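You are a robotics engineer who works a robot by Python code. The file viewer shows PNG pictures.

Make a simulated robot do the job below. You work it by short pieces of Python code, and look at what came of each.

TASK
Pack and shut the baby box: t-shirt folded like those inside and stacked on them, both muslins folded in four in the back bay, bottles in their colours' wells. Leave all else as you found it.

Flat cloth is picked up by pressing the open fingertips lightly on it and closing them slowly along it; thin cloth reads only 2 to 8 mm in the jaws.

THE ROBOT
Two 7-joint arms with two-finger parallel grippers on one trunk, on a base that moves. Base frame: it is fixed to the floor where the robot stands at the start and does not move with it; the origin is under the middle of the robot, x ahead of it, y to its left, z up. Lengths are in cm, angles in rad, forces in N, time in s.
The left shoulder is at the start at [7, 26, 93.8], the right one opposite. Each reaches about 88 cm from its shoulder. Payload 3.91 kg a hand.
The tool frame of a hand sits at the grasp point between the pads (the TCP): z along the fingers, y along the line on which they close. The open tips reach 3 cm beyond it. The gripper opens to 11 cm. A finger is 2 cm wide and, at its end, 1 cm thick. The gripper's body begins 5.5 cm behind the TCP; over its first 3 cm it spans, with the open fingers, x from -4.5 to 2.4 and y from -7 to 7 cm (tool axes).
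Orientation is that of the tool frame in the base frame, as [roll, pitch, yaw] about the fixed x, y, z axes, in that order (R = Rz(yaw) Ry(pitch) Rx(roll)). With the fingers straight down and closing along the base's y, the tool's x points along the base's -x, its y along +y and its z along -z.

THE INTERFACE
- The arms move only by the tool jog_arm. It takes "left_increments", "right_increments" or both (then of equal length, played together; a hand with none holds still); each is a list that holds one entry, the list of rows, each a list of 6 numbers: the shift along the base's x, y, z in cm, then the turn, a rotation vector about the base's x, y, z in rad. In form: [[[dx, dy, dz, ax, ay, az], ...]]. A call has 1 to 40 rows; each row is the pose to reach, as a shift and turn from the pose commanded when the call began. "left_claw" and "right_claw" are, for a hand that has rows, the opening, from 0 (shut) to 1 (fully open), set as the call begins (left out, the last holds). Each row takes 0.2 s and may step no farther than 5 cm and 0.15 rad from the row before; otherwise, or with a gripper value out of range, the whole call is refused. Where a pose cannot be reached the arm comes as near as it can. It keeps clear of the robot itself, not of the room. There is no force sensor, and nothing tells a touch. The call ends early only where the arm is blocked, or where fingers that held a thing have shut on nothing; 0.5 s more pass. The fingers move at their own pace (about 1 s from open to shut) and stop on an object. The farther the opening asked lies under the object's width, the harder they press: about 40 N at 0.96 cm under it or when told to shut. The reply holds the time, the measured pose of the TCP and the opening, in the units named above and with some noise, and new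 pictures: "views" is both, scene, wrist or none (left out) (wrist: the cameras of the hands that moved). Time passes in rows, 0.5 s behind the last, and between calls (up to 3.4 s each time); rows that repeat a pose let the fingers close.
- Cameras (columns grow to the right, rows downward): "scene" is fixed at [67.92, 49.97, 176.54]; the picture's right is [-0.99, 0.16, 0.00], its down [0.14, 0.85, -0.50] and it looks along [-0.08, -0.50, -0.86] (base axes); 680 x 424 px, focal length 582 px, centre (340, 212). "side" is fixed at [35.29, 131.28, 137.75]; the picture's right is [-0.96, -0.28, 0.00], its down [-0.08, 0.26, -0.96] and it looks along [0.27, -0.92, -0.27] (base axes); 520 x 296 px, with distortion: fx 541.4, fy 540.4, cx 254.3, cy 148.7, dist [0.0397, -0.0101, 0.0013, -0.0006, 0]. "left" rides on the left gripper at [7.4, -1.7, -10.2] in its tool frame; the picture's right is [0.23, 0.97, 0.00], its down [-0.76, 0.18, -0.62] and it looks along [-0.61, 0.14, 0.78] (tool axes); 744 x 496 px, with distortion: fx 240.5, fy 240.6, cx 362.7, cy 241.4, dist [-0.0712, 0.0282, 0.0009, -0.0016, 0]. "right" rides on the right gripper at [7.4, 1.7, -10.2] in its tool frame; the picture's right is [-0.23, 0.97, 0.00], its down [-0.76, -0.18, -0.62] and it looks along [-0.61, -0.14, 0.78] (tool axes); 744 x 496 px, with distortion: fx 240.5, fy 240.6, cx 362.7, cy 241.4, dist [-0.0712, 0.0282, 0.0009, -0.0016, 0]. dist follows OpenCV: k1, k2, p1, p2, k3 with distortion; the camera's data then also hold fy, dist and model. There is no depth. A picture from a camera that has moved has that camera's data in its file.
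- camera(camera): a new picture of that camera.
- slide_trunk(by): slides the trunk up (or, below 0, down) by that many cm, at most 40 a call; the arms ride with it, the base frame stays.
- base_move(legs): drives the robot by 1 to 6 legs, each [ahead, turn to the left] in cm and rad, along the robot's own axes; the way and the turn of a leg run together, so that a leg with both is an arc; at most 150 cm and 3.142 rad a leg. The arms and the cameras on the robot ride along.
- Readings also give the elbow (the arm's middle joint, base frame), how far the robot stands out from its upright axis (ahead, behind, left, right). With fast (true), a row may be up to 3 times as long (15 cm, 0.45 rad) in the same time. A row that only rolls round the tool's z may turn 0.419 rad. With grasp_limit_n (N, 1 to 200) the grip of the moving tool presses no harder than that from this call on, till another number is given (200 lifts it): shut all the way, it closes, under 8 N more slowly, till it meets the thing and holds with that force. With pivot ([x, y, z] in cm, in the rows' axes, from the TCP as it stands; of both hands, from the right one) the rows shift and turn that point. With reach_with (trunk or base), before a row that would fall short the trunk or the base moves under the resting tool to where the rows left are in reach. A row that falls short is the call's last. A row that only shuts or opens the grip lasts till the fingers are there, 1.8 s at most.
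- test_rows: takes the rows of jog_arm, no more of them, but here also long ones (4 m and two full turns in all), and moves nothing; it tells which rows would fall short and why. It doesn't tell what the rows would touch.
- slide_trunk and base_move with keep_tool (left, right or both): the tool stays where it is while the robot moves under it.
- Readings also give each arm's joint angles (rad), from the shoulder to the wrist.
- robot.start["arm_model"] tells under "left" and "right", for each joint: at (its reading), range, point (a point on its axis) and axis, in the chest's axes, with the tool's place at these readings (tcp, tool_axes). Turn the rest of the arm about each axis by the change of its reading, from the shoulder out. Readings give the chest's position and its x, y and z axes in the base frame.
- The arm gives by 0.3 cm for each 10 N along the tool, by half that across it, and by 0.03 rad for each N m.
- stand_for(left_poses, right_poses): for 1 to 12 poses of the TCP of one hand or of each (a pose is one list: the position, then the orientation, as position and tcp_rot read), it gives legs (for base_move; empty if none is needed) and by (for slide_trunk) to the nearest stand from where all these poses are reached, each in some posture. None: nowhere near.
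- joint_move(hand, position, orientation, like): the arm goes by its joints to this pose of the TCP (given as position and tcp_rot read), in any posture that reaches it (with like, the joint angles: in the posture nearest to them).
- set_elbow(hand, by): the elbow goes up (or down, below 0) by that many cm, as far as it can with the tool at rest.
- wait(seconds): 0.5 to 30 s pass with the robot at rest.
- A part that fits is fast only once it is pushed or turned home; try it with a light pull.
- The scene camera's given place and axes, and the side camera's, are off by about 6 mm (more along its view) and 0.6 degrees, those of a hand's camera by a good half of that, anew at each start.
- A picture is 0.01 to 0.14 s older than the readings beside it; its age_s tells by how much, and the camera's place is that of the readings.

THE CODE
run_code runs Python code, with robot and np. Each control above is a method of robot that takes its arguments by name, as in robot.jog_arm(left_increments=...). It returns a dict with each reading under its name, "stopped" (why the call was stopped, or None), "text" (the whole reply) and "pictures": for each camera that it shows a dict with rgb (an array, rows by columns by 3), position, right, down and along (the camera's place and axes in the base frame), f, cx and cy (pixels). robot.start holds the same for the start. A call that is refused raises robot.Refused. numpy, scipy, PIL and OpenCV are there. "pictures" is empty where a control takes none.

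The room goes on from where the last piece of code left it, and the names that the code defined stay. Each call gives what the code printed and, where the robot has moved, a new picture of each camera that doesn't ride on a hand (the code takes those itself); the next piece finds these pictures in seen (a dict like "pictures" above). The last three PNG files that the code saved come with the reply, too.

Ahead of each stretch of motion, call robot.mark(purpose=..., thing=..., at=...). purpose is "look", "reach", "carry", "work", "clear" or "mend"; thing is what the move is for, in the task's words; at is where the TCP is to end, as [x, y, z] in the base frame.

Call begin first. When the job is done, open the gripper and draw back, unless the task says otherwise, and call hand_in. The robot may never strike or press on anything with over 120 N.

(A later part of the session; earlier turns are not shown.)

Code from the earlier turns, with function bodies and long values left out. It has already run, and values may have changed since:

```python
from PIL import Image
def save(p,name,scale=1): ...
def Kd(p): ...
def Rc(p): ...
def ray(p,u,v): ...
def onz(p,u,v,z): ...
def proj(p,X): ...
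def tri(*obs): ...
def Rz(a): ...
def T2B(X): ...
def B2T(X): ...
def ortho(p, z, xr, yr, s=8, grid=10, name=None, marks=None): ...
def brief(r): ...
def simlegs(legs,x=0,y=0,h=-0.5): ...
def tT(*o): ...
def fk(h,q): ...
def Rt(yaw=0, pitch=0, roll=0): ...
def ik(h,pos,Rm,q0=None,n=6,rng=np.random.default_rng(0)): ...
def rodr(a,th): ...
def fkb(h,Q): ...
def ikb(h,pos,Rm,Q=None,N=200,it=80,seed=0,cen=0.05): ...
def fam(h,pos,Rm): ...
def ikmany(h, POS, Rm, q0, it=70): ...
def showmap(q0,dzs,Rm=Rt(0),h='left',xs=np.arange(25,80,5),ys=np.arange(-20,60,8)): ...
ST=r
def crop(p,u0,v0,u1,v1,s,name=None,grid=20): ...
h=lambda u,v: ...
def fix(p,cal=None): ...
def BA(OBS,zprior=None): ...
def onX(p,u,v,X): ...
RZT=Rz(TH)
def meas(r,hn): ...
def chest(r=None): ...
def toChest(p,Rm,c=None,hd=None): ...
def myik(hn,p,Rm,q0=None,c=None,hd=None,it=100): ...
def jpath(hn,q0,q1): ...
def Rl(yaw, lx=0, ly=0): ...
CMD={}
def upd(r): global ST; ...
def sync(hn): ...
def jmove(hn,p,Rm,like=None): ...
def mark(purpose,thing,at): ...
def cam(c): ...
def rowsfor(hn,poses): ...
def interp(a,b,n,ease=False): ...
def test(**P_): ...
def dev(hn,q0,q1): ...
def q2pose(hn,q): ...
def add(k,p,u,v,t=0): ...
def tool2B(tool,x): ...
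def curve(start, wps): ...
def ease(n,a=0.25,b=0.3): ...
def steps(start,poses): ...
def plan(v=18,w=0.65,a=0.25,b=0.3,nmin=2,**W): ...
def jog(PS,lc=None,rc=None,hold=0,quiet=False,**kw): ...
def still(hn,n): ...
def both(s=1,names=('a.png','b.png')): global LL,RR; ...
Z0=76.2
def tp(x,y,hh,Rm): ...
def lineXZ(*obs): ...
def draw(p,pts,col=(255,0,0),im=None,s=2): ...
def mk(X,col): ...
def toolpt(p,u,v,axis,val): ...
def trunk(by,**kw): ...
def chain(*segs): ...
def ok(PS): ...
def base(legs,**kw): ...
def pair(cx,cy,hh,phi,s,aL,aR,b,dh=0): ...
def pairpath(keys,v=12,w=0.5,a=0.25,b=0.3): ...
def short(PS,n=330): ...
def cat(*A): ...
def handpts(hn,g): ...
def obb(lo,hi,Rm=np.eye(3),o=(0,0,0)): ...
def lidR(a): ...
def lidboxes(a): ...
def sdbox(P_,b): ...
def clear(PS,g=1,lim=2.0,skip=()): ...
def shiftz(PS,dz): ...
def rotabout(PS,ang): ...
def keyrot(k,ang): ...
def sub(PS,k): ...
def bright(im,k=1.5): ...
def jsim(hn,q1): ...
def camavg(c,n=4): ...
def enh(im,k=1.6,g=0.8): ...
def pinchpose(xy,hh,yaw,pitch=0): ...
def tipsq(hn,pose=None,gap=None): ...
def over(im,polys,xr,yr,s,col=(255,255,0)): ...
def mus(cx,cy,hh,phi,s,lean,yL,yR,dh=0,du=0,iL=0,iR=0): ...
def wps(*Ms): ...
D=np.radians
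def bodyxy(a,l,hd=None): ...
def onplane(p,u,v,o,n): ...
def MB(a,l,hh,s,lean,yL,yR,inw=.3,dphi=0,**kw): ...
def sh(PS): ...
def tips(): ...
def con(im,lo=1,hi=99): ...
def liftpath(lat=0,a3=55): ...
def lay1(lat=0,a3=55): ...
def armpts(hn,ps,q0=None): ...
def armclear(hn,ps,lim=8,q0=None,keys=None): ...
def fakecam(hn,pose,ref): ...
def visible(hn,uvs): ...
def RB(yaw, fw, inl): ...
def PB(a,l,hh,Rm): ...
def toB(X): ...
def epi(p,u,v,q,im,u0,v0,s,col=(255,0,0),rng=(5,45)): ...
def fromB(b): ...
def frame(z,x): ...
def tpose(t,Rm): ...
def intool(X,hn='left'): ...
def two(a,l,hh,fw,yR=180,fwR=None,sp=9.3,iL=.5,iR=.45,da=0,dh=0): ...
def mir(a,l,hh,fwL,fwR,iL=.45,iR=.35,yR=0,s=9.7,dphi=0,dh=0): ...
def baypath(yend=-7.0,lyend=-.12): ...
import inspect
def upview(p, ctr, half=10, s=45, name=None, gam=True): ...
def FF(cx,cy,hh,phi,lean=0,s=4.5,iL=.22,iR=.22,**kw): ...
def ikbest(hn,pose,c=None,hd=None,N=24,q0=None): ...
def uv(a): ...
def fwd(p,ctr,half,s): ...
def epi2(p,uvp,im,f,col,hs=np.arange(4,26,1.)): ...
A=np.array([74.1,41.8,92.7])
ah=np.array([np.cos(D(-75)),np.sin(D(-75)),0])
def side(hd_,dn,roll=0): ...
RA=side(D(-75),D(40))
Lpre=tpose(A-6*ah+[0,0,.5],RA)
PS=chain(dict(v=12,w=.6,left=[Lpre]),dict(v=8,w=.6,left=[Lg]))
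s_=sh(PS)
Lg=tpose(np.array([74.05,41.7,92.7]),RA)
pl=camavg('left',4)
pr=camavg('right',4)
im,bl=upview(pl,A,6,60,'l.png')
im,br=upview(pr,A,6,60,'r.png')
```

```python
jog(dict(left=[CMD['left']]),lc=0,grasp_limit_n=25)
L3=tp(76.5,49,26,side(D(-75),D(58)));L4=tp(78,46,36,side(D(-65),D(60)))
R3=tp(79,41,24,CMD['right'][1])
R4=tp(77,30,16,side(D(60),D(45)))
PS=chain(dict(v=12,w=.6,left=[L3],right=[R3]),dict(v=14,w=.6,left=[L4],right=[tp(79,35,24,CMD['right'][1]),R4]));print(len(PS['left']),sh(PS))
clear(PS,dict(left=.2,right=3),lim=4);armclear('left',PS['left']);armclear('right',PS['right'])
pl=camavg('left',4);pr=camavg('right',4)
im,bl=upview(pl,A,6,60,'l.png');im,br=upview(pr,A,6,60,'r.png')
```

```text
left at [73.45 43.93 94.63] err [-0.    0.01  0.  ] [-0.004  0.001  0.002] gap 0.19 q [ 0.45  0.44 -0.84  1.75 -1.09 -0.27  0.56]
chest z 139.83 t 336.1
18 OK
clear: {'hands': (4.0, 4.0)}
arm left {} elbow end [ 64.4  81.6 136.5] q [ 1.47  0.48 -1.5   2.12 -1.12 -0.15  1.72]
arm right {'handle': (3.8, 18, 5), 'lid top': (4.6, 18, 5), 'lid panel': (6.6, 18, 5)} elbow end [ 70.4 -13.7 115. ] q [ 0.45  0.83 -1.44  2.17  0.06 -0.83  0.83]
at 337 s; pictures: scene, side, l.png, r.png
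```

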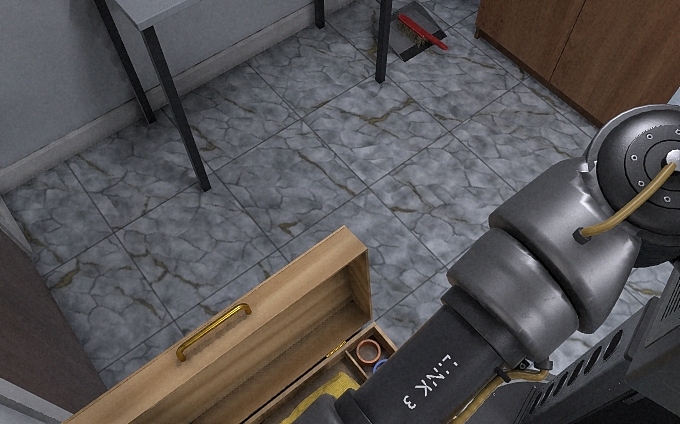

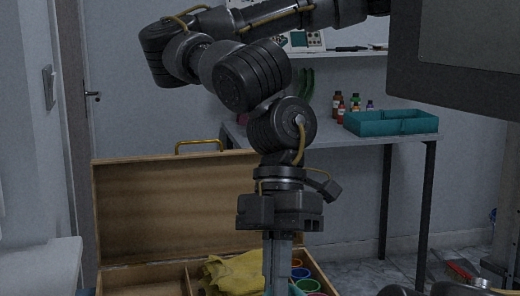

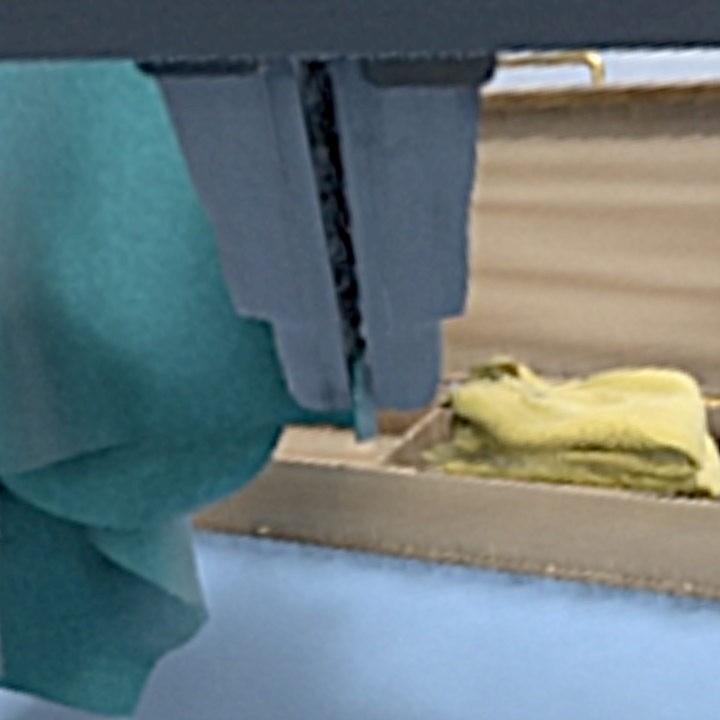

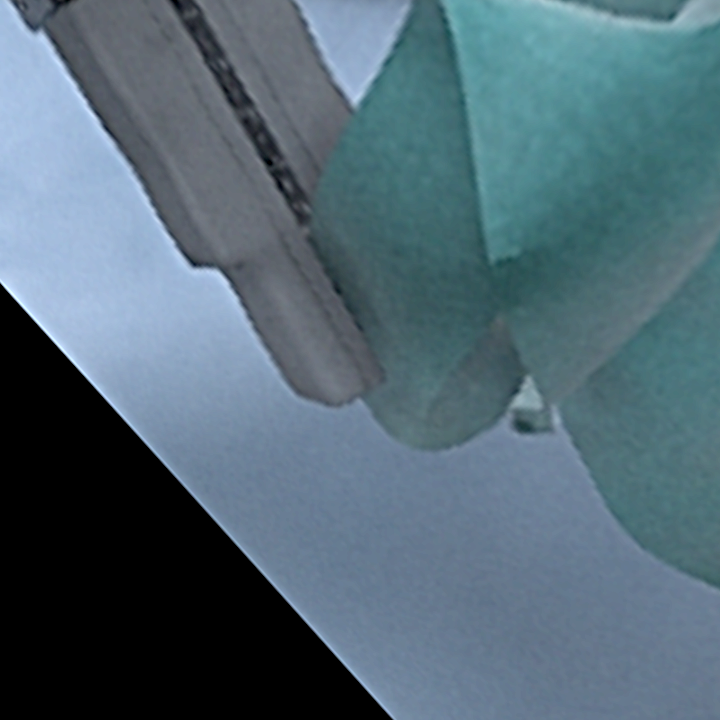

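```python
R4=tp(77,34,19,side(D(55),D(52)))
S1=dict(v=12,w=.6,left=[L3],right=[R3]);S2=dict(v=14,w=.6,left=[L4],right=[tp(78.5,37,24,CMD['right'][1]),R4])
PS=chain(S1,S2);s_=sh(PS);print(len(PS['left']),s_)
clear(PS,dict(left=.2,right=3),lim=4);armclear('right',PS['right'])
if s_=='OK':
    mark('mend','teal muslin',L4[0])
    jog(plan(**S1))
    jog(dict(right=[CMD['right']]),rc=4,quiet=True)
    jog(plan(**S2))
    print(B2T(ST['right_elbow']))
    c_=L4[0]+3*L4[1][:,2]
    pl=camavg('left',5);pr=camavg('right',5)
    im,bl=upview(pl,c_-[0,0,18],16,30,'l.png');im,br=upview(pr,c_-[0,0,23],14,36,'r.png')
```

```text
16 OK
clear: {'hands': (4.0, 4.0)}
arm right {} elbow end [ 79.1  -5.3 117.7] q [ 0.81  0.65 -1.6   2.23 -0.52 -1.12  1.61]
left at [ 76.06  50.44 104.62] err [-0.03 -0.1  -0.12] [0.003 0.002 0.002] gap 0.19 q [ 0.98  0.54 -1.14  1.96 -1.3  -0.23  1.15]
right at [ 78.54  40.05 103.  ] err [-0.03  0.35  0.13] [ 0.007  0.002 -0.005] gap 0.35 q [ 1.25  0.35 -1.65  2.07 -1.12 -0.66  2.83]
chest z 139.73 t 338.8
left at [ 77.42  47.48 114.76] err [ 0.05  0.12 -0.04] [-0.004 -0.    -0.005] gap 0.19 q [ 1.42  0.49 -1.42  2.12 -1.19 -0.16  1.7 ]
right at [75.94 32.54 97.57] err [-0.01  0.05  0.01] [0.001 0.006 0.002] gap 3.97 q [ 0.85  0.64 -1.64  2.23 -0.51 -1.12  1.64]
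chest z 139.77 t 342.8
[ 79.78950324  -4.96036015 118.4       ]
at 343 s; pictures: scene, side, l.png, r.png
```

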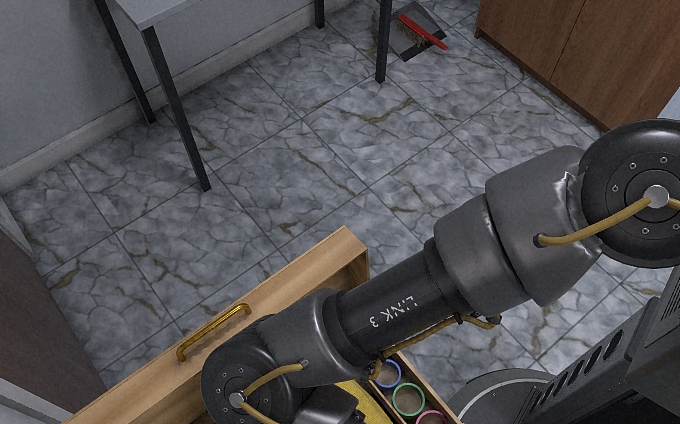

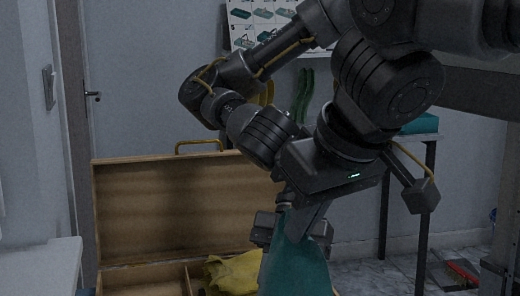

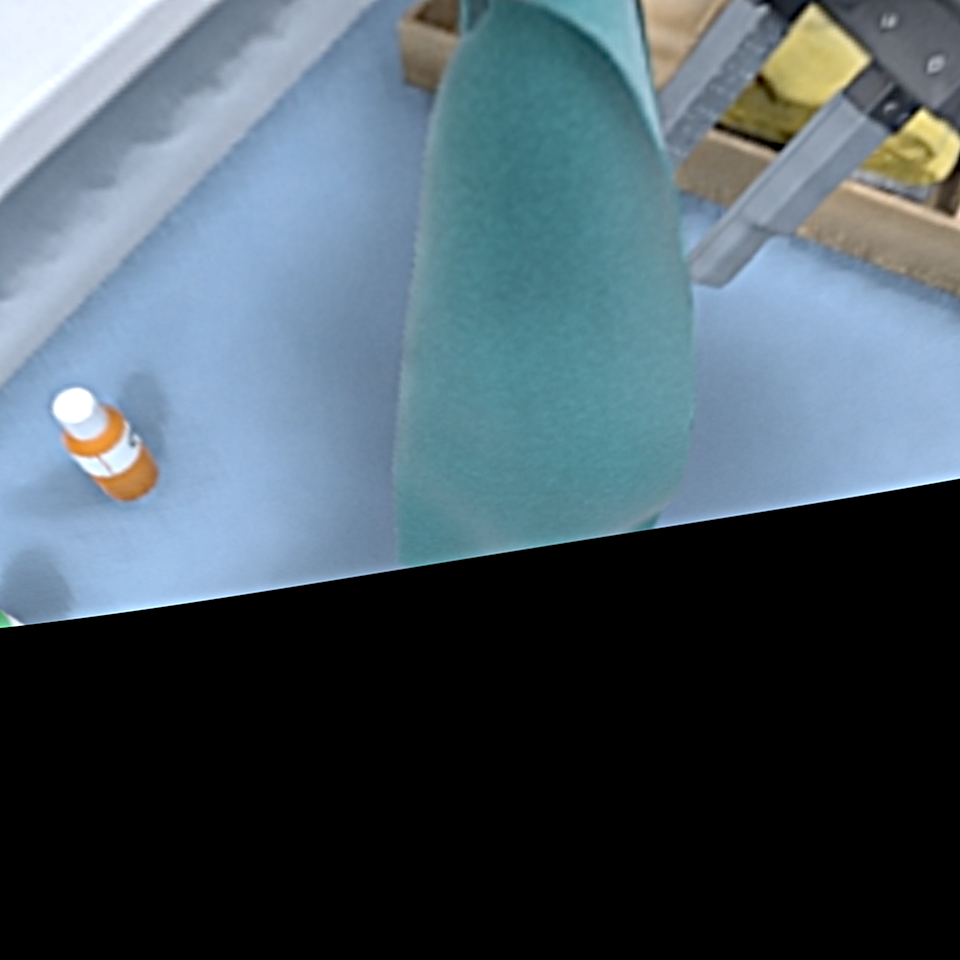

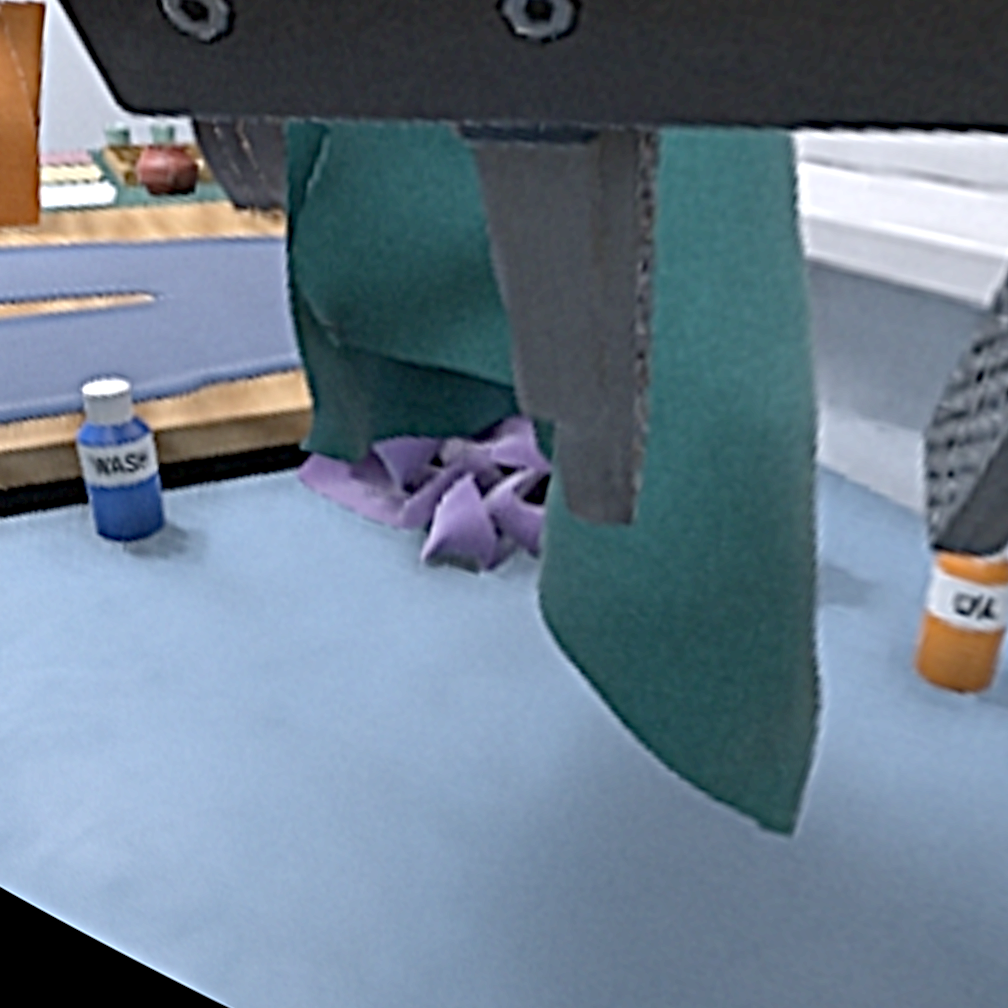

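```python
pl=camavg('left',5);pr=camavg('right',6);psd=camavg('side',4)
Image.fromarray(enh(np.asarray(pl['rgb'])[::-1,::-1][150:,100:650].copy())).resize((1100,692),Image.LANCZOS).save('l.png')
im,br=upview(pr,c_-[0,0,23],14,36,'r.png');print(B2T(np.array(pl['position'])),B2T(np.array(pr['position'])))
crop(psd,220,180,380,296,6,'s.png')
```

```text
[ 71.63720299  57.19824989 119.60138225] [ 68.1217402   23.88180989 100.74537918]
at 343 s; pictures: l.png, r.png, s.png
```

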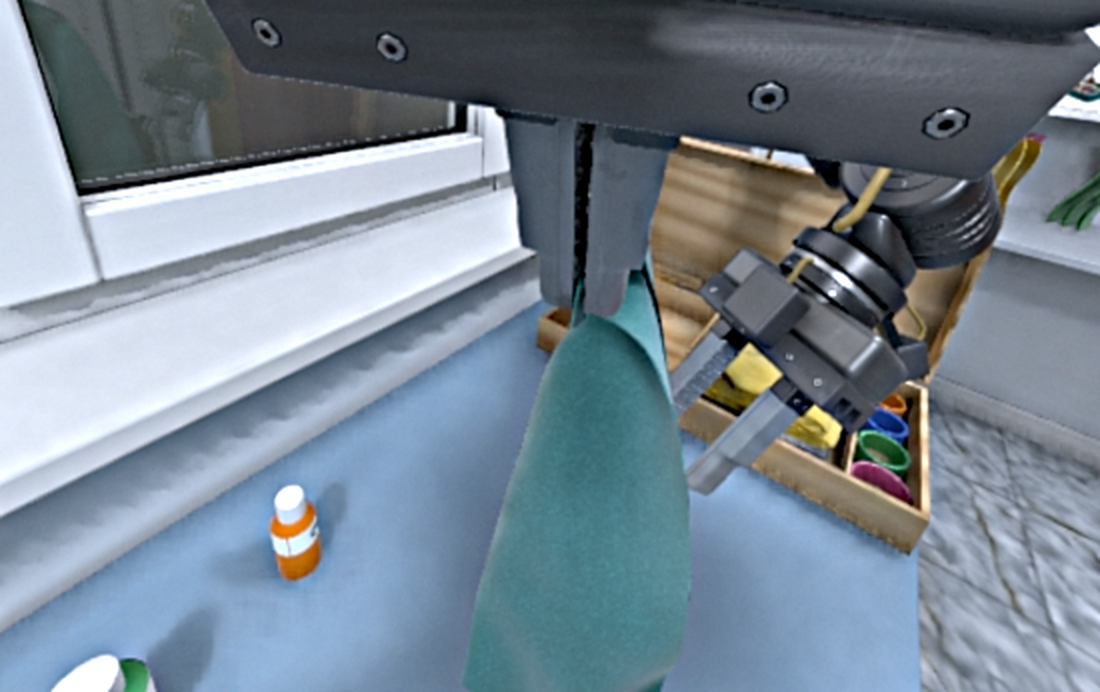

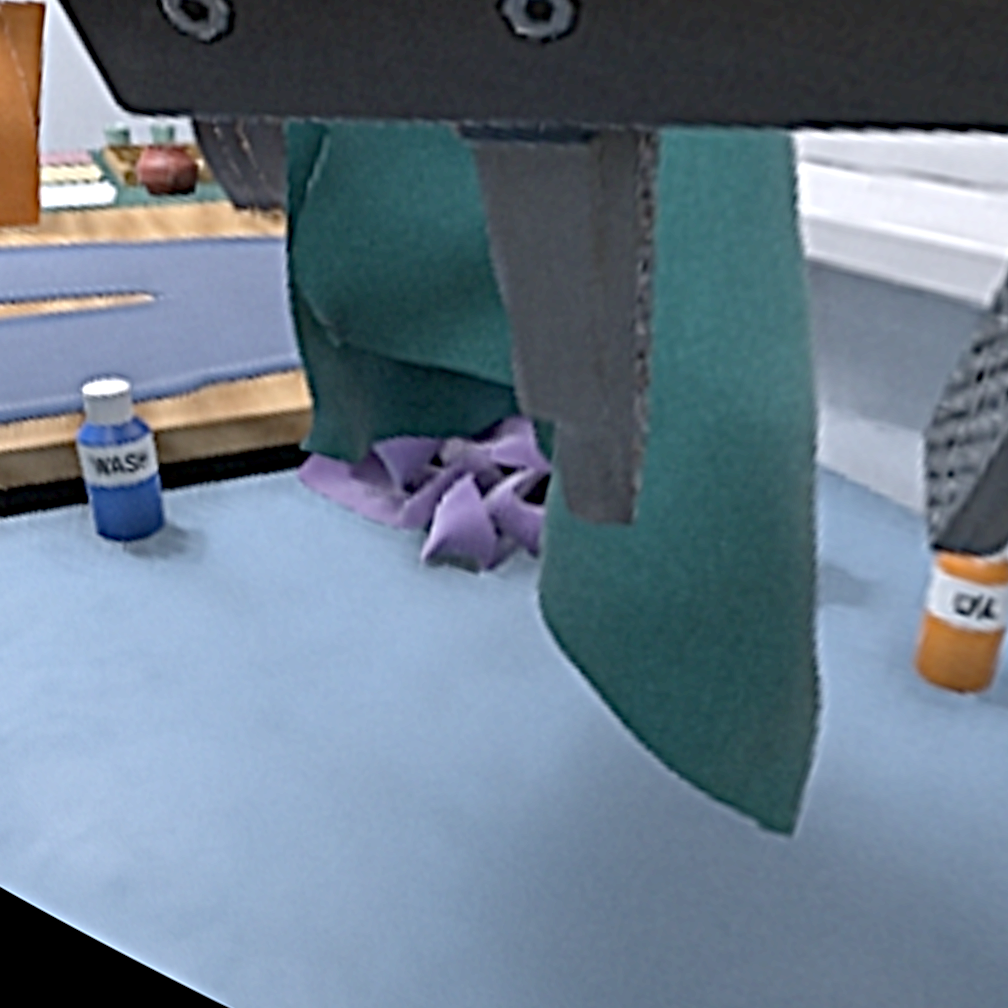

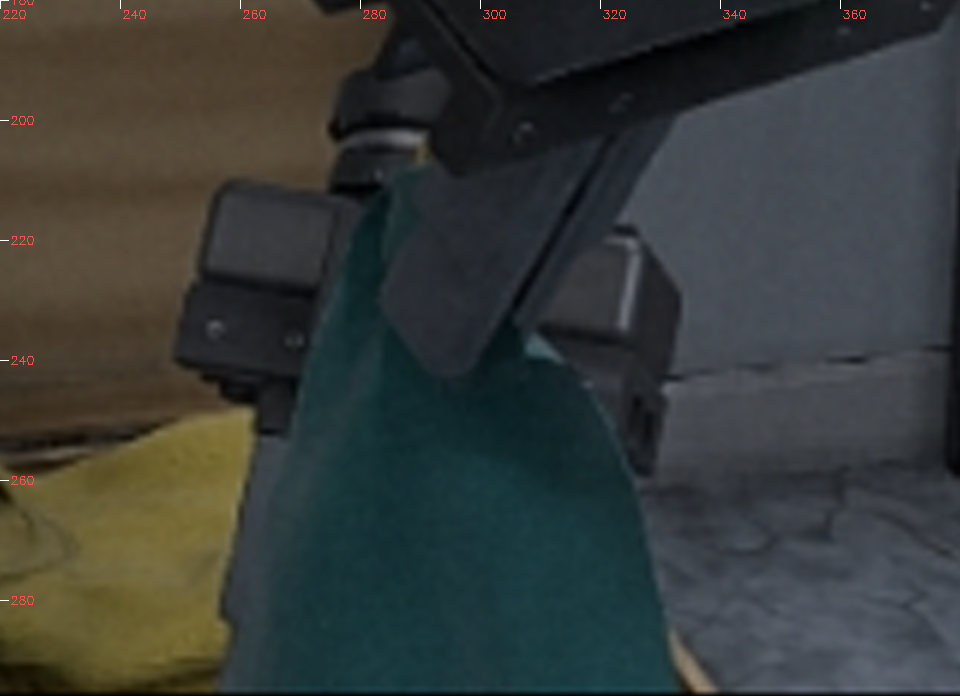

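```python
def along(p,uvp,ts,ref=None):
    o,w=ray(p,*uvp);o=B2T(o);w=RZT.T@w;w=w/np.linalg.norm(w)
    for t in ts:
        P_=o+w*t;print('  ',t,P_.round(1),'' if ref is None else round(float(np.linalg.norm(P_-ref)),1))
for a in [(335,342),(300,448),(795,835),(298,280),(540,600)]:
    print(a);along(pr,br(*a),(20,22,24,26,28,30),c_)
print('left pic right silhouette');
imr,_=upview(pr,c_-[0,0,23],14,36);fr=fwd(pr,c_-[0,0,23],14,36)
def lraw(u,v): return (743-(100+u/2),495-(150+v/2))
for a,col in [((690,600),(255,0,0)),((672,410),(255,255,0)),((660,688),(0,0,255)),((465,685),(255,0,255))]: epi2(pl,lraw(*a),imr,fr,col)
Image.fromarray(imr).save('r.png')
```

```text
(335, 342)
   20 [72.7 42.6 95.3] 18.0
   22 [73.2 44.4 94.8] 18.1
   24 [73.7 46.3 94.2] 18.5
   26 [74.1 48.2 93.7] 19.0
   28 [74.6 50.  93.2] 19.8
   30 [75.1 51.9 92.6] 20.7
(300, 448)
   20 [71.7 42.1 93.4] 20.2
   22 [72.1 43.9 92.6] 20.5
   24 [72.5 45.8 91.9] 21.1
   26 [72.8 47.6 91.1] 21.7
   28 [73.2 49.4 90.4] 22.6
   30 [73.6 51.2 89.7] 23.6
(795, 835)
   20 [78.7 34.2 87.3] 27.6
   22 [79.8 35.2 85.9] 28.4
   24 [80.9 36.3 84.6] 29.4
   26 [81.9 37.3 83.3] 30.5
   28 [83.  38.3 81.9] 31.6
   30 [84.  39.4 80.6] 32.9
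(298, 280)
   20 [72.2 43.  96.5] 17.0
   22 [72.6 44.9 96.1] 17.0
   24 [73.  46.8 95.7] 17.3
   26 [73.4 48.7 95.3] 17.8
   28 [73.8 50.6 94.8] 18.4
   30 [74.2 52.6 94.4] 19.3
(540, 600)
   20 [75.8 39.2 90.4] 22.9
   22 [76.5 40.7 89.4] 23.5
   24 [77.3 42.3 88.3] 24.2
   26 [78.1 43.8 87.3] 25.0
   28 [78.8 45.3 86.3] 26.0
   30 [79.6 46.9 85.2] 27.0
left pic right silhouette
at 343 s; pictures: r.png
```

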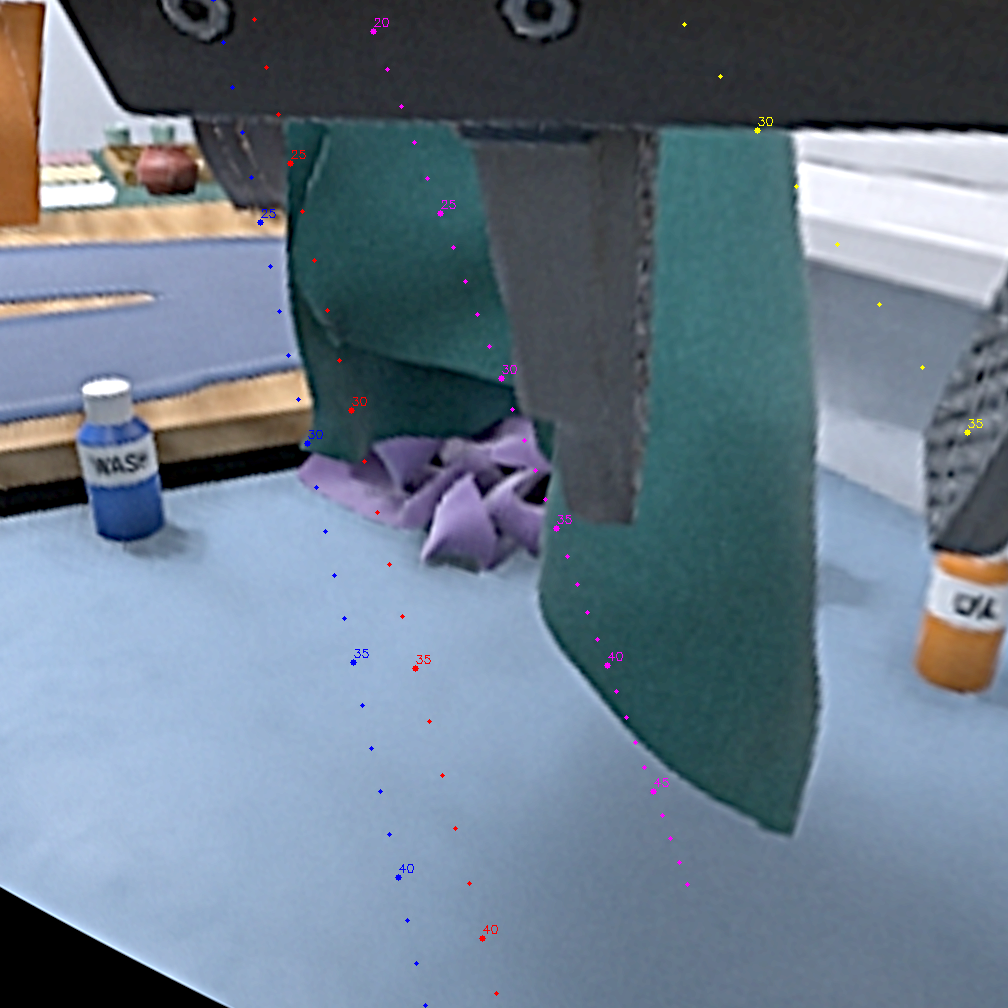

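```python
o,w=ray(pl,*lraw(660,688));Dp=B2T(o+w/np.linalg.norm(w)*30);print(Dp)
L5=tp(85,46,37,side(D(-20),D(60)))
Dn=np.array([85,46,Z0+37])+Rz(D(45))@(Dp-c_);print(Dn)
RD=side(D(50),D(30));ah=np.r_[uv(D(50)),0]
Rpre=tpose(Dn-7*ah+[0,0,1.2],RD)
PS=plan(v=8,w=.45,left=[L5],right=[Rpre]);s_=sh(PS);print(len(PS['left']),s_)
clear(PS,dict(left=.2,right=3),lim=4);armclear('right',PS['right'])
```

```text
[72.28370787 43.95360268 92.69113603]
[82.4049925  40.51094965 93.69113603]
12 OK
clear: {}
arm right {'handle': (4.5, 5, 5), 'lid top': (0.8, 12, 5), 'lid panel': (5.5, 12, 5), 'lid near': (3.2, 12, 5)} elbow end [ 64.8  -9.2 108.5] q [ 0.25  0.63 -1.42  2.12  0.67 -0.72  0.33]
at 343 s; pictures: scene, side
```

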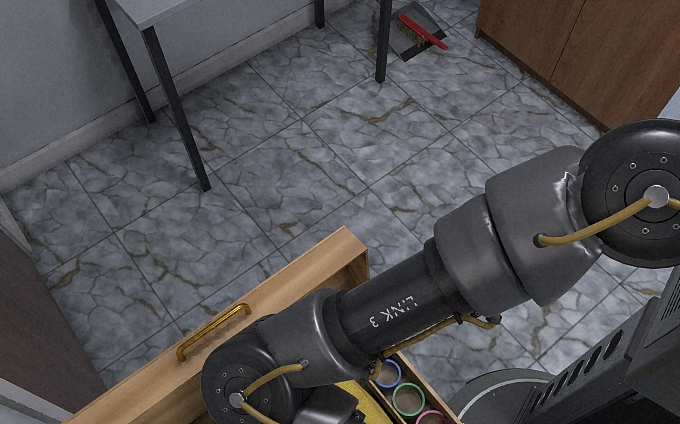

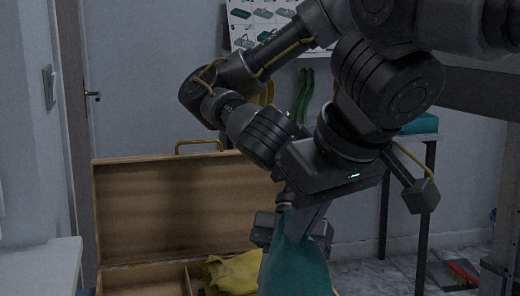

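```python
Dp=np.array([72.8,47,91.4])
for rot,gx,gy,gh,dn in [(60,84,50,38,45),(70,84,50,39,42),(80,83,52,40,40),(60,82,52,40,40)]:
    L5=tp(gx,gy,gh,side(D(-65+rot),D(58)))
    Dn=np.array([gx,gy,Z0+gh])+Rz(D(rot))@(Dp-c_)
    RD=side(D(rot+5),D(dn));ah=np.r_[uv(D(rot+5)),0]
    Rpre=tpose(Dn-7*ah+[0,0,1.2],RD);Rg=tpose(Dn+2*ah+[0,0,1],RD)
    PS=chain(dict(v=9,w=.55,left=[L5],right=[Rpre]),dict(v=9,left=[L5],right=[Rg]));print(rot,Dn.round(1),len(PS['left']),sh(PS))
    clear(PS,dict(left=.2,right=3),lim=4);armclear('right',PS['right'])
```

```text
60 [80.5 46.  93.4] 20 l r18 joint 5, 7 at its end (1 is at the shoulder)
clear: {}
arm right {'handle': (7.8, 13, 5), 'lid top': (7.7, 13, 5)} elbow end [ 77.5   3.4 112.9] q [ 0.71  0.39 -1.37  1.85 -0.43 -0.88  1.19]
70 [81.3 45.5 94.4] 22 l r12 joint 5, 7 at its end (1 is at the shoulder)
clear: {}
arm right {'handle': (7.3, 15, 5)} elbow end [ 78.6   1.4 114.5] q [ 0.75  0.45 -1.36  1.84 -0.46 -0.66  1.1 ]
80 [81.1 47.1 95.4] 24 l r12 joint 5, 7 at its end (1 is at the shoulder)
clear: {}
arm right {} elbow end [ 79.9   2.4 115.7] q [ 0.81  0.44 -1.36  1.78 -0.53 -0.48  1.04]
60 [78.5 48.  95.4] 20 l r13 joint 5, 7 at its end (1 is at the shoulder)
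clear: {}
arm right {'handle': (7.3, 8, 5), 'lid top': (6.6, 13, 5)} elbow end [ 75.6   3.8 111.1] q [ 0.65  0.37 -1.36  1.9  -0.25 -0.93  1.02]
at 343 s; pictures: scene, side
```

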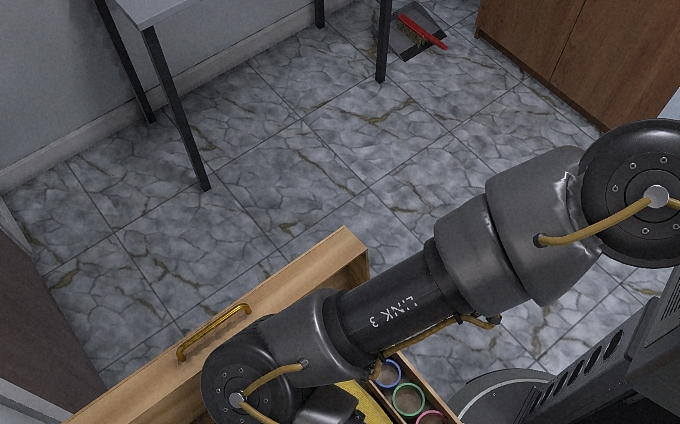

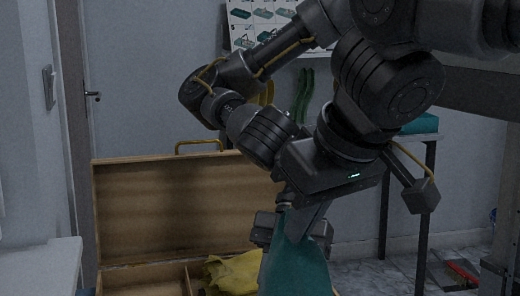

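```python
rot=45;gx,gy,gh=84,50,38
L5=tp(gx,gy,gh,side(D(-65+rot),D(58)))
G5=np.array([gx,gy,Z0+gh]);Dn=G5+Rz(D(rot))@(Dp-c_)
RD=side(D(60),D(43));ah=np.r_[uv(D(60)),0]
Rpre=tpose(Dn-7.5*ah+[0,0,1.5],RD)
PS=plan(v=8,w=.45,left=[L5],right=[Rpre]);s_=sh(PS);print(Dn.round(1),len(PS['left']),s_)
clear(PS,dict(left=.2,right=3),lim=4);armclear('right',PS['right'])
pr0,br0,c0_=pr,br,c_.copy()
if s_=='OK':
    mark('reach','teal muslin corner',Dn);jog(PS,rc=3)
    print(B2T(ST['right_elbow']))
    pr=camavg('right',3);pl=camavg('left',4);pr=camavg('right',6)
    im,br=upview(pr,Dn,10,50,'r.png')
    Image.fromarray(enh(np.asarray(pl['rgb'])[::-1,::-1][150:,100:650].copy())).resize((1100,692),Image.LANCZOS).save('l.png')
```

```text
[79.6 47.  93.4] 12 OK
clear: {}
arm right {'lid top': (6.6, 12, 5), 'handle': (7.5, 8, 5)} elbow end [ 73.3  -4.  111.2] q [ 0.55  0.56 -1.5   2.13  0.06 -1.04  0.86]
left at [ 82.49  50.56 116.76] err [-0.02  0.02  0.02] [-0.002 -0.001  0.004] gap 0.19 q [ 1.66  0.39 -1.67  2.14 -1.2  -0.46  2.62]
right at [74.72 38.72 96.97] err [-0.05  0.08  0.02] [-0.002 -0.     0.   ] gap 2.94 q [ 0.69  0.55 -1.67  2.13  0.14 -1.05  0.94]
chest z 139.71 t 346.3
[ 76.19141474  -2.99471544 113.4       ]
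at 347 s; pictures: scene, side, r.png, l.png
```

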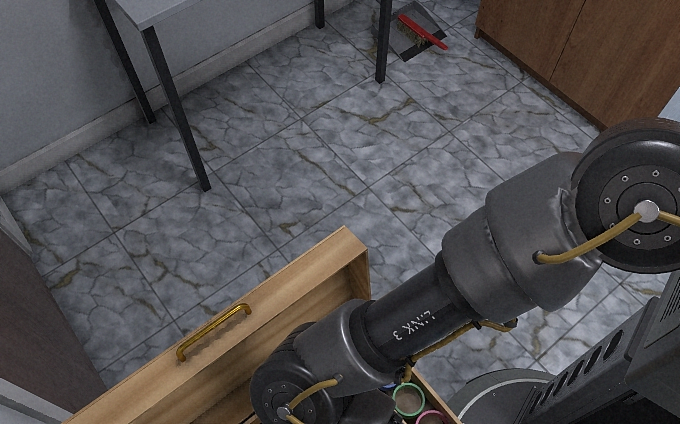

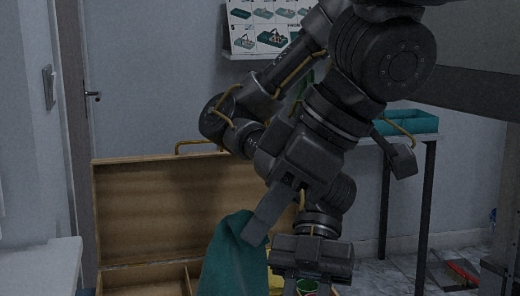

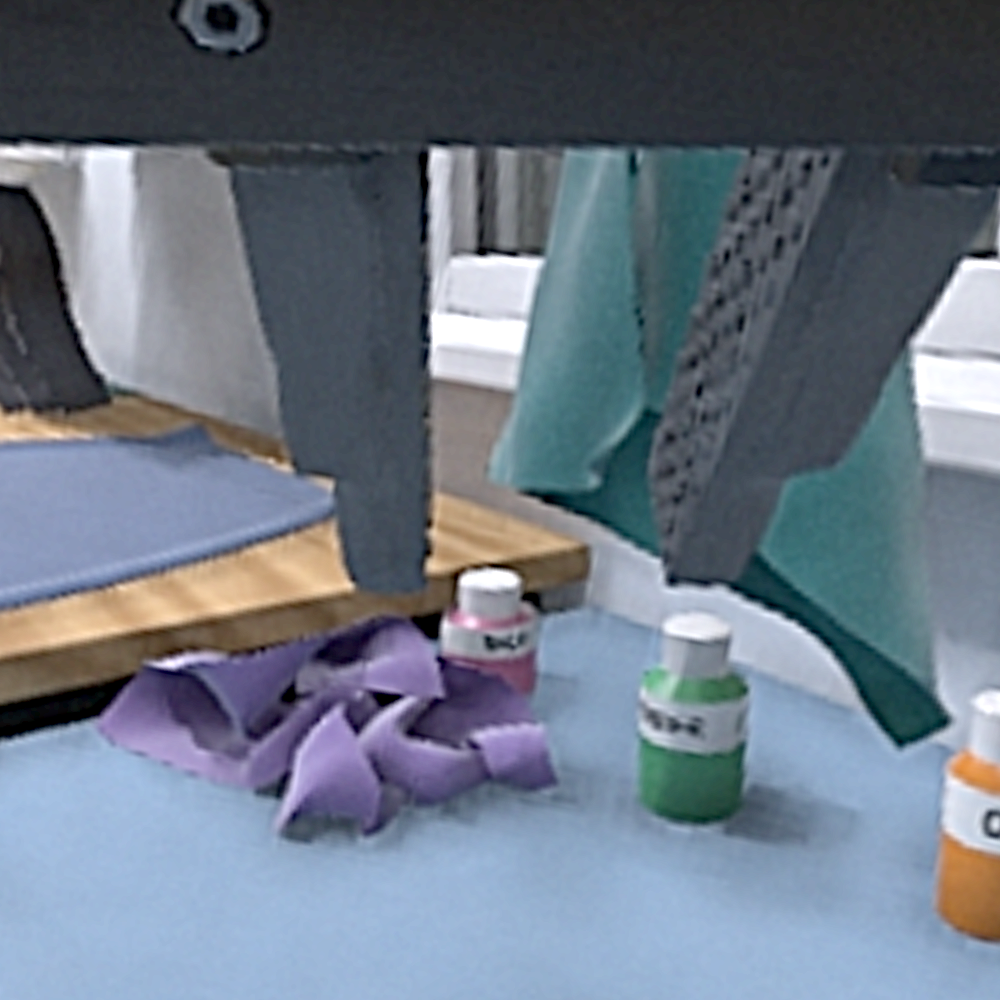

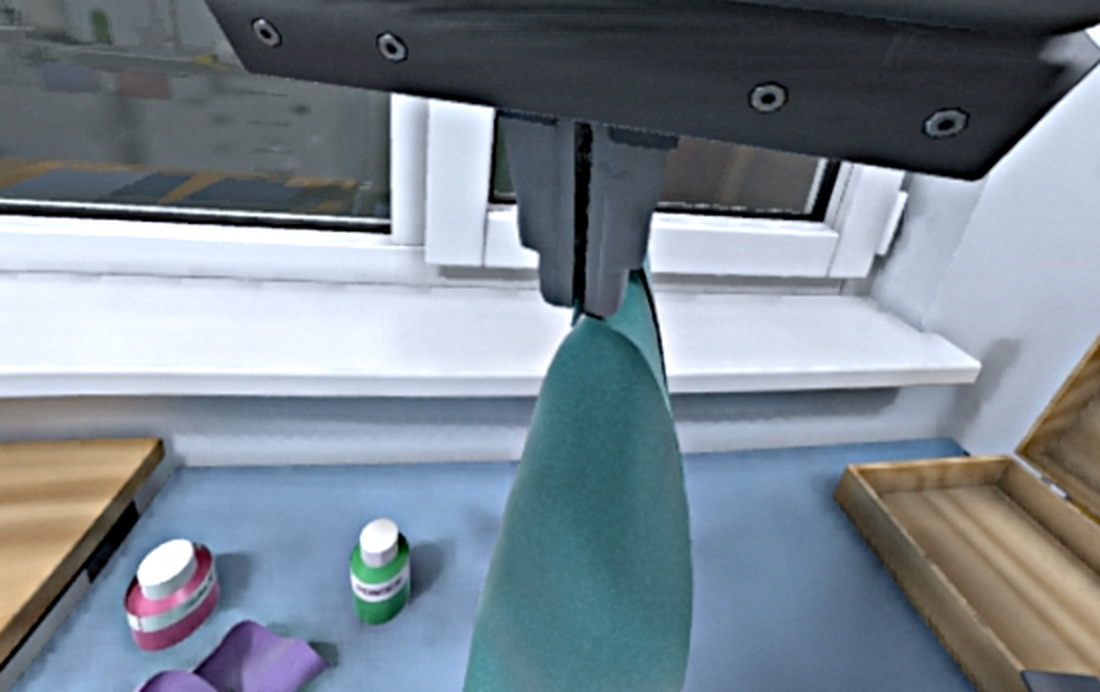

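```python
def moved(p,g0,g1,rot):
    q=dict(p);Rd=RZT@Rz(rot)@RZT.T
    q['position']=T2B(g1+Rz(rot)@(B2T(np.array(p['position']))-g0))
    for k in('right','down','along'): q[k]=Rd@np.array(p[k])
    return q
q0=moved(pr0,c0_,G5,D(45))
pr=camavg('right',6);im,br=upview(pr,Dn+[1.5,0,0],6,80)
fr=fwd(pr,Dn+[1.5,0,0],6,80)
for a,col in [((300,448),(255,0,0)),((335,342),(255,255,0)),((360,460),(0,0,255)),((298,280),(255,0,255))]: epi2(q0,br0(*a),im,fr,col)
Image.fromarray(im).save('r.png')
im0,b00=upview(pr0,(73,47,93),6,80,'l.png')
```

```text
at 347 s; pictures: r.png, l.png
```

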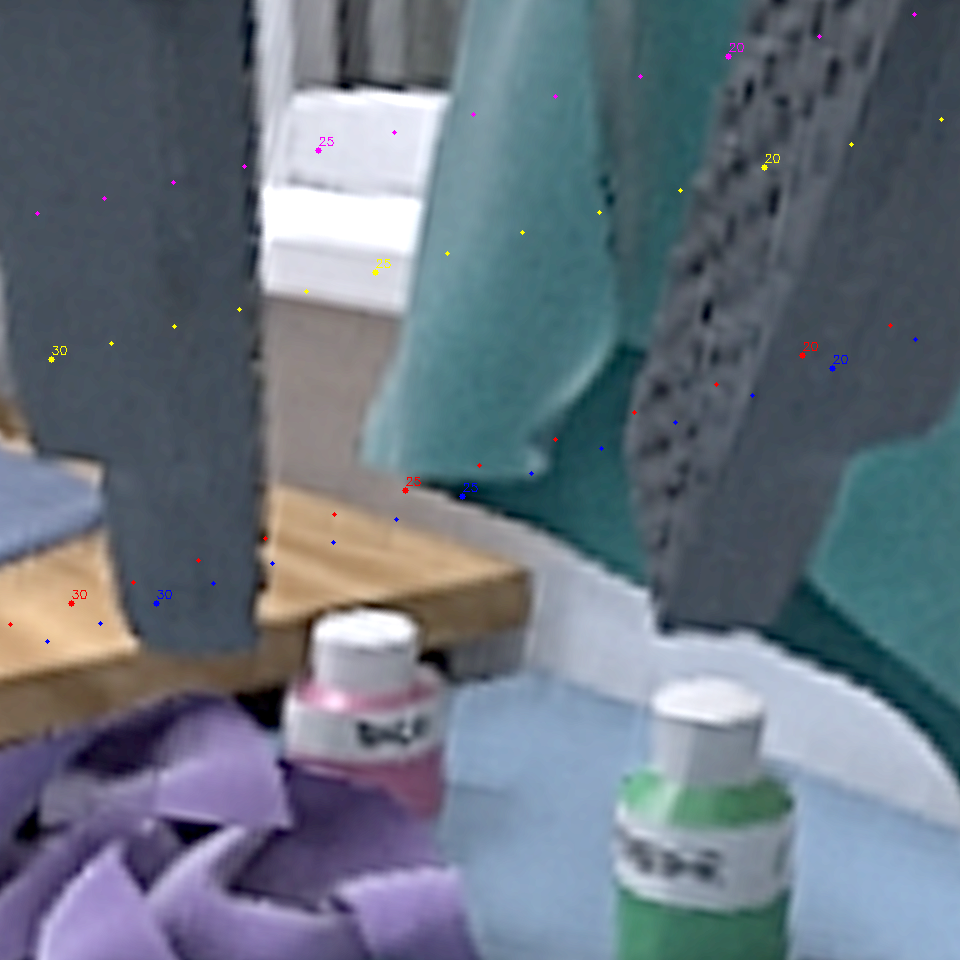

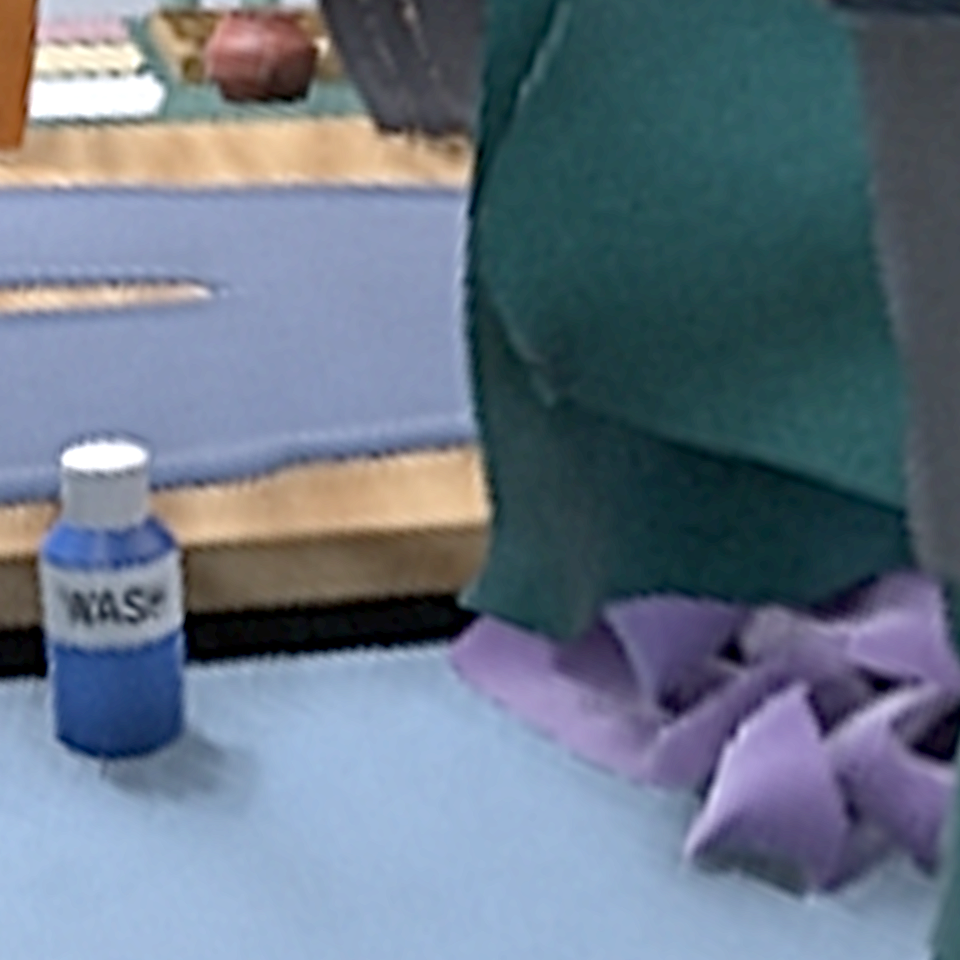

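```python
for nm,a,b in [('D',(568,640),(543,475)),('bulge',(460,602),(368,467)),('B',(553,403),(622,340)),('edge',(470,300),(612,330)),('edge2',(490,500),(560,410)),('Bedge',(490,290),(612,230))]:
    print(nm,tT((q0,*b00(*a)),(pr,*br(*b))))
imC,bC=upview(pr,Dn,10,50)
print('C',tT((q0,*br0(795,835)),(pr,*bC(900,747))),tT((q0,*br0(795,835)),(pr,*bC(948,720))))
pr=camavg('right',12);im,br=upview(pr,Dn+[2.5,0,1.5],4,120,'r.png');print(B2T(np.array(pr['position'])))
```

```text
D (array([81.6, 46.3, 93.5]), [0.01, 0.01])
bulge (array([79.5, 47.1, 93.6]), [0.2, 0.2])
B (array([81.8, 45.4, 96. ]), [0.72, 0.72])
edge (array([81. , 44.8, 96.7]), [1.18, 1.18])
edge2 (array([81. , 45.5, 95. ]), [0.45, 0.45])
Bedge (array([81.3, 45. , 97.3]), [0.69, 0.69])
C (array([92.9, 46.8, 84.8]), [0.19, 0.19]) (array([92.9, 45.4, 86.1]), [0.17, 0.17])
[67.55874837 29.17099961 98.30093397]
at 347 s; pictures: r.png
```

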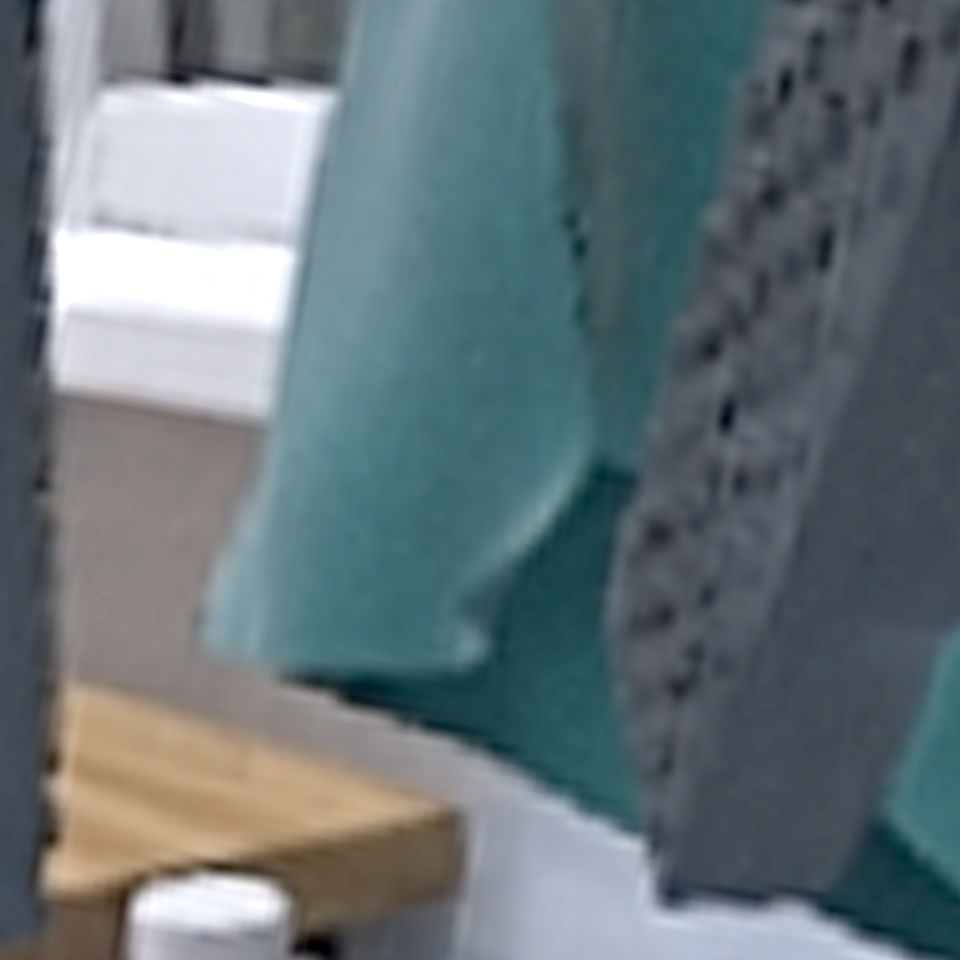

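```python
RD=side(D(68),D(27));ah=np.r_[uv(D(68)),0]
Gc=np.array([80.6,46.7,94.0])
Rg0=tpose(Gc-2.0*ah,RD);Rg=tpose(Gc+1.6*ah,RD)
PS=chain(dict(v=7,w=.4,right=[Rg0]),dict(v=5,right=[Rg]));print(len(PS['right']),sh(PS))
clear(dict(right=PS['right'],left=[CMD['left']]*len(PS['right'])),dict(left=.2,right=3.6),lim=4);armclear('right',PS['right'],lim=12)
```

```text
11 OK
clear: {}
arm right {'lid top': (7.5, 4, 5), 'handle': (8.4, 4, 5)} elbow end [ 74.2  -0.3 110.7] q [ 0.6   0.46 -1.51  1.79  0.18 -0.53  0.75]
at 347 s; pictures: scene, side
```

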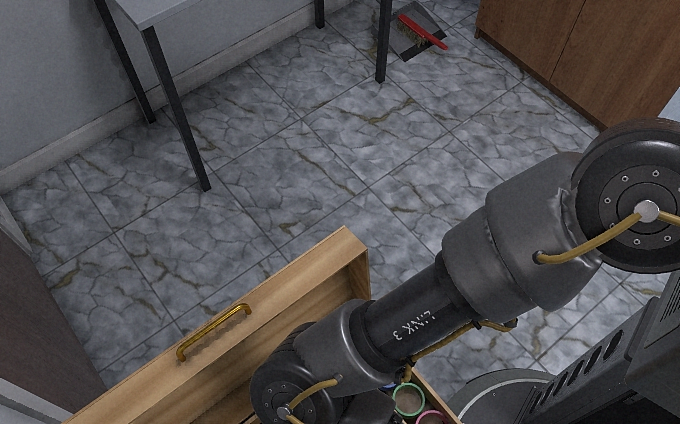

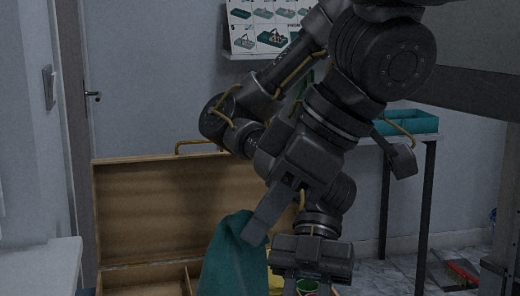

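```python
pr1,br1=pr,br
mark('reach','teal muslin corner',Rg[0])
jog(plan(v=7,w=.4,right=[Rg0]),rc=3.7)
print(B2T(ST['right_elbow']))
pr=camavg('right',10);im,br=upview(pr,Gc+[0,0,1],5,96,None);fr=fwd(pr,Gc+[0,0,1],5,96)
for a,col in [((478,655),(255,0,0)),((207,645),(255,255,0)),((600,462),(0,0,255))]: epi2(pr1,br1(*a),im,fr,col)
Image.fromarray(im).save('r.png');print(B2T(np.array(pr['position'])))
```

```text
right at [78.8  42.44 95.35] err [-0.05  0.07 -0.01] [-0.002 -0.001  0.003] gap 3.65 q [ 0.65  0.54 -1.66  1.87  0.3  -0.54  0.76]
chest z 139.72 t 348.1
[ 75.39346358  -2.78669152 112.49      ]
[73.0490225  32.030896   93.36579261]
at 348 s; pictures: scene, side, r.png
```

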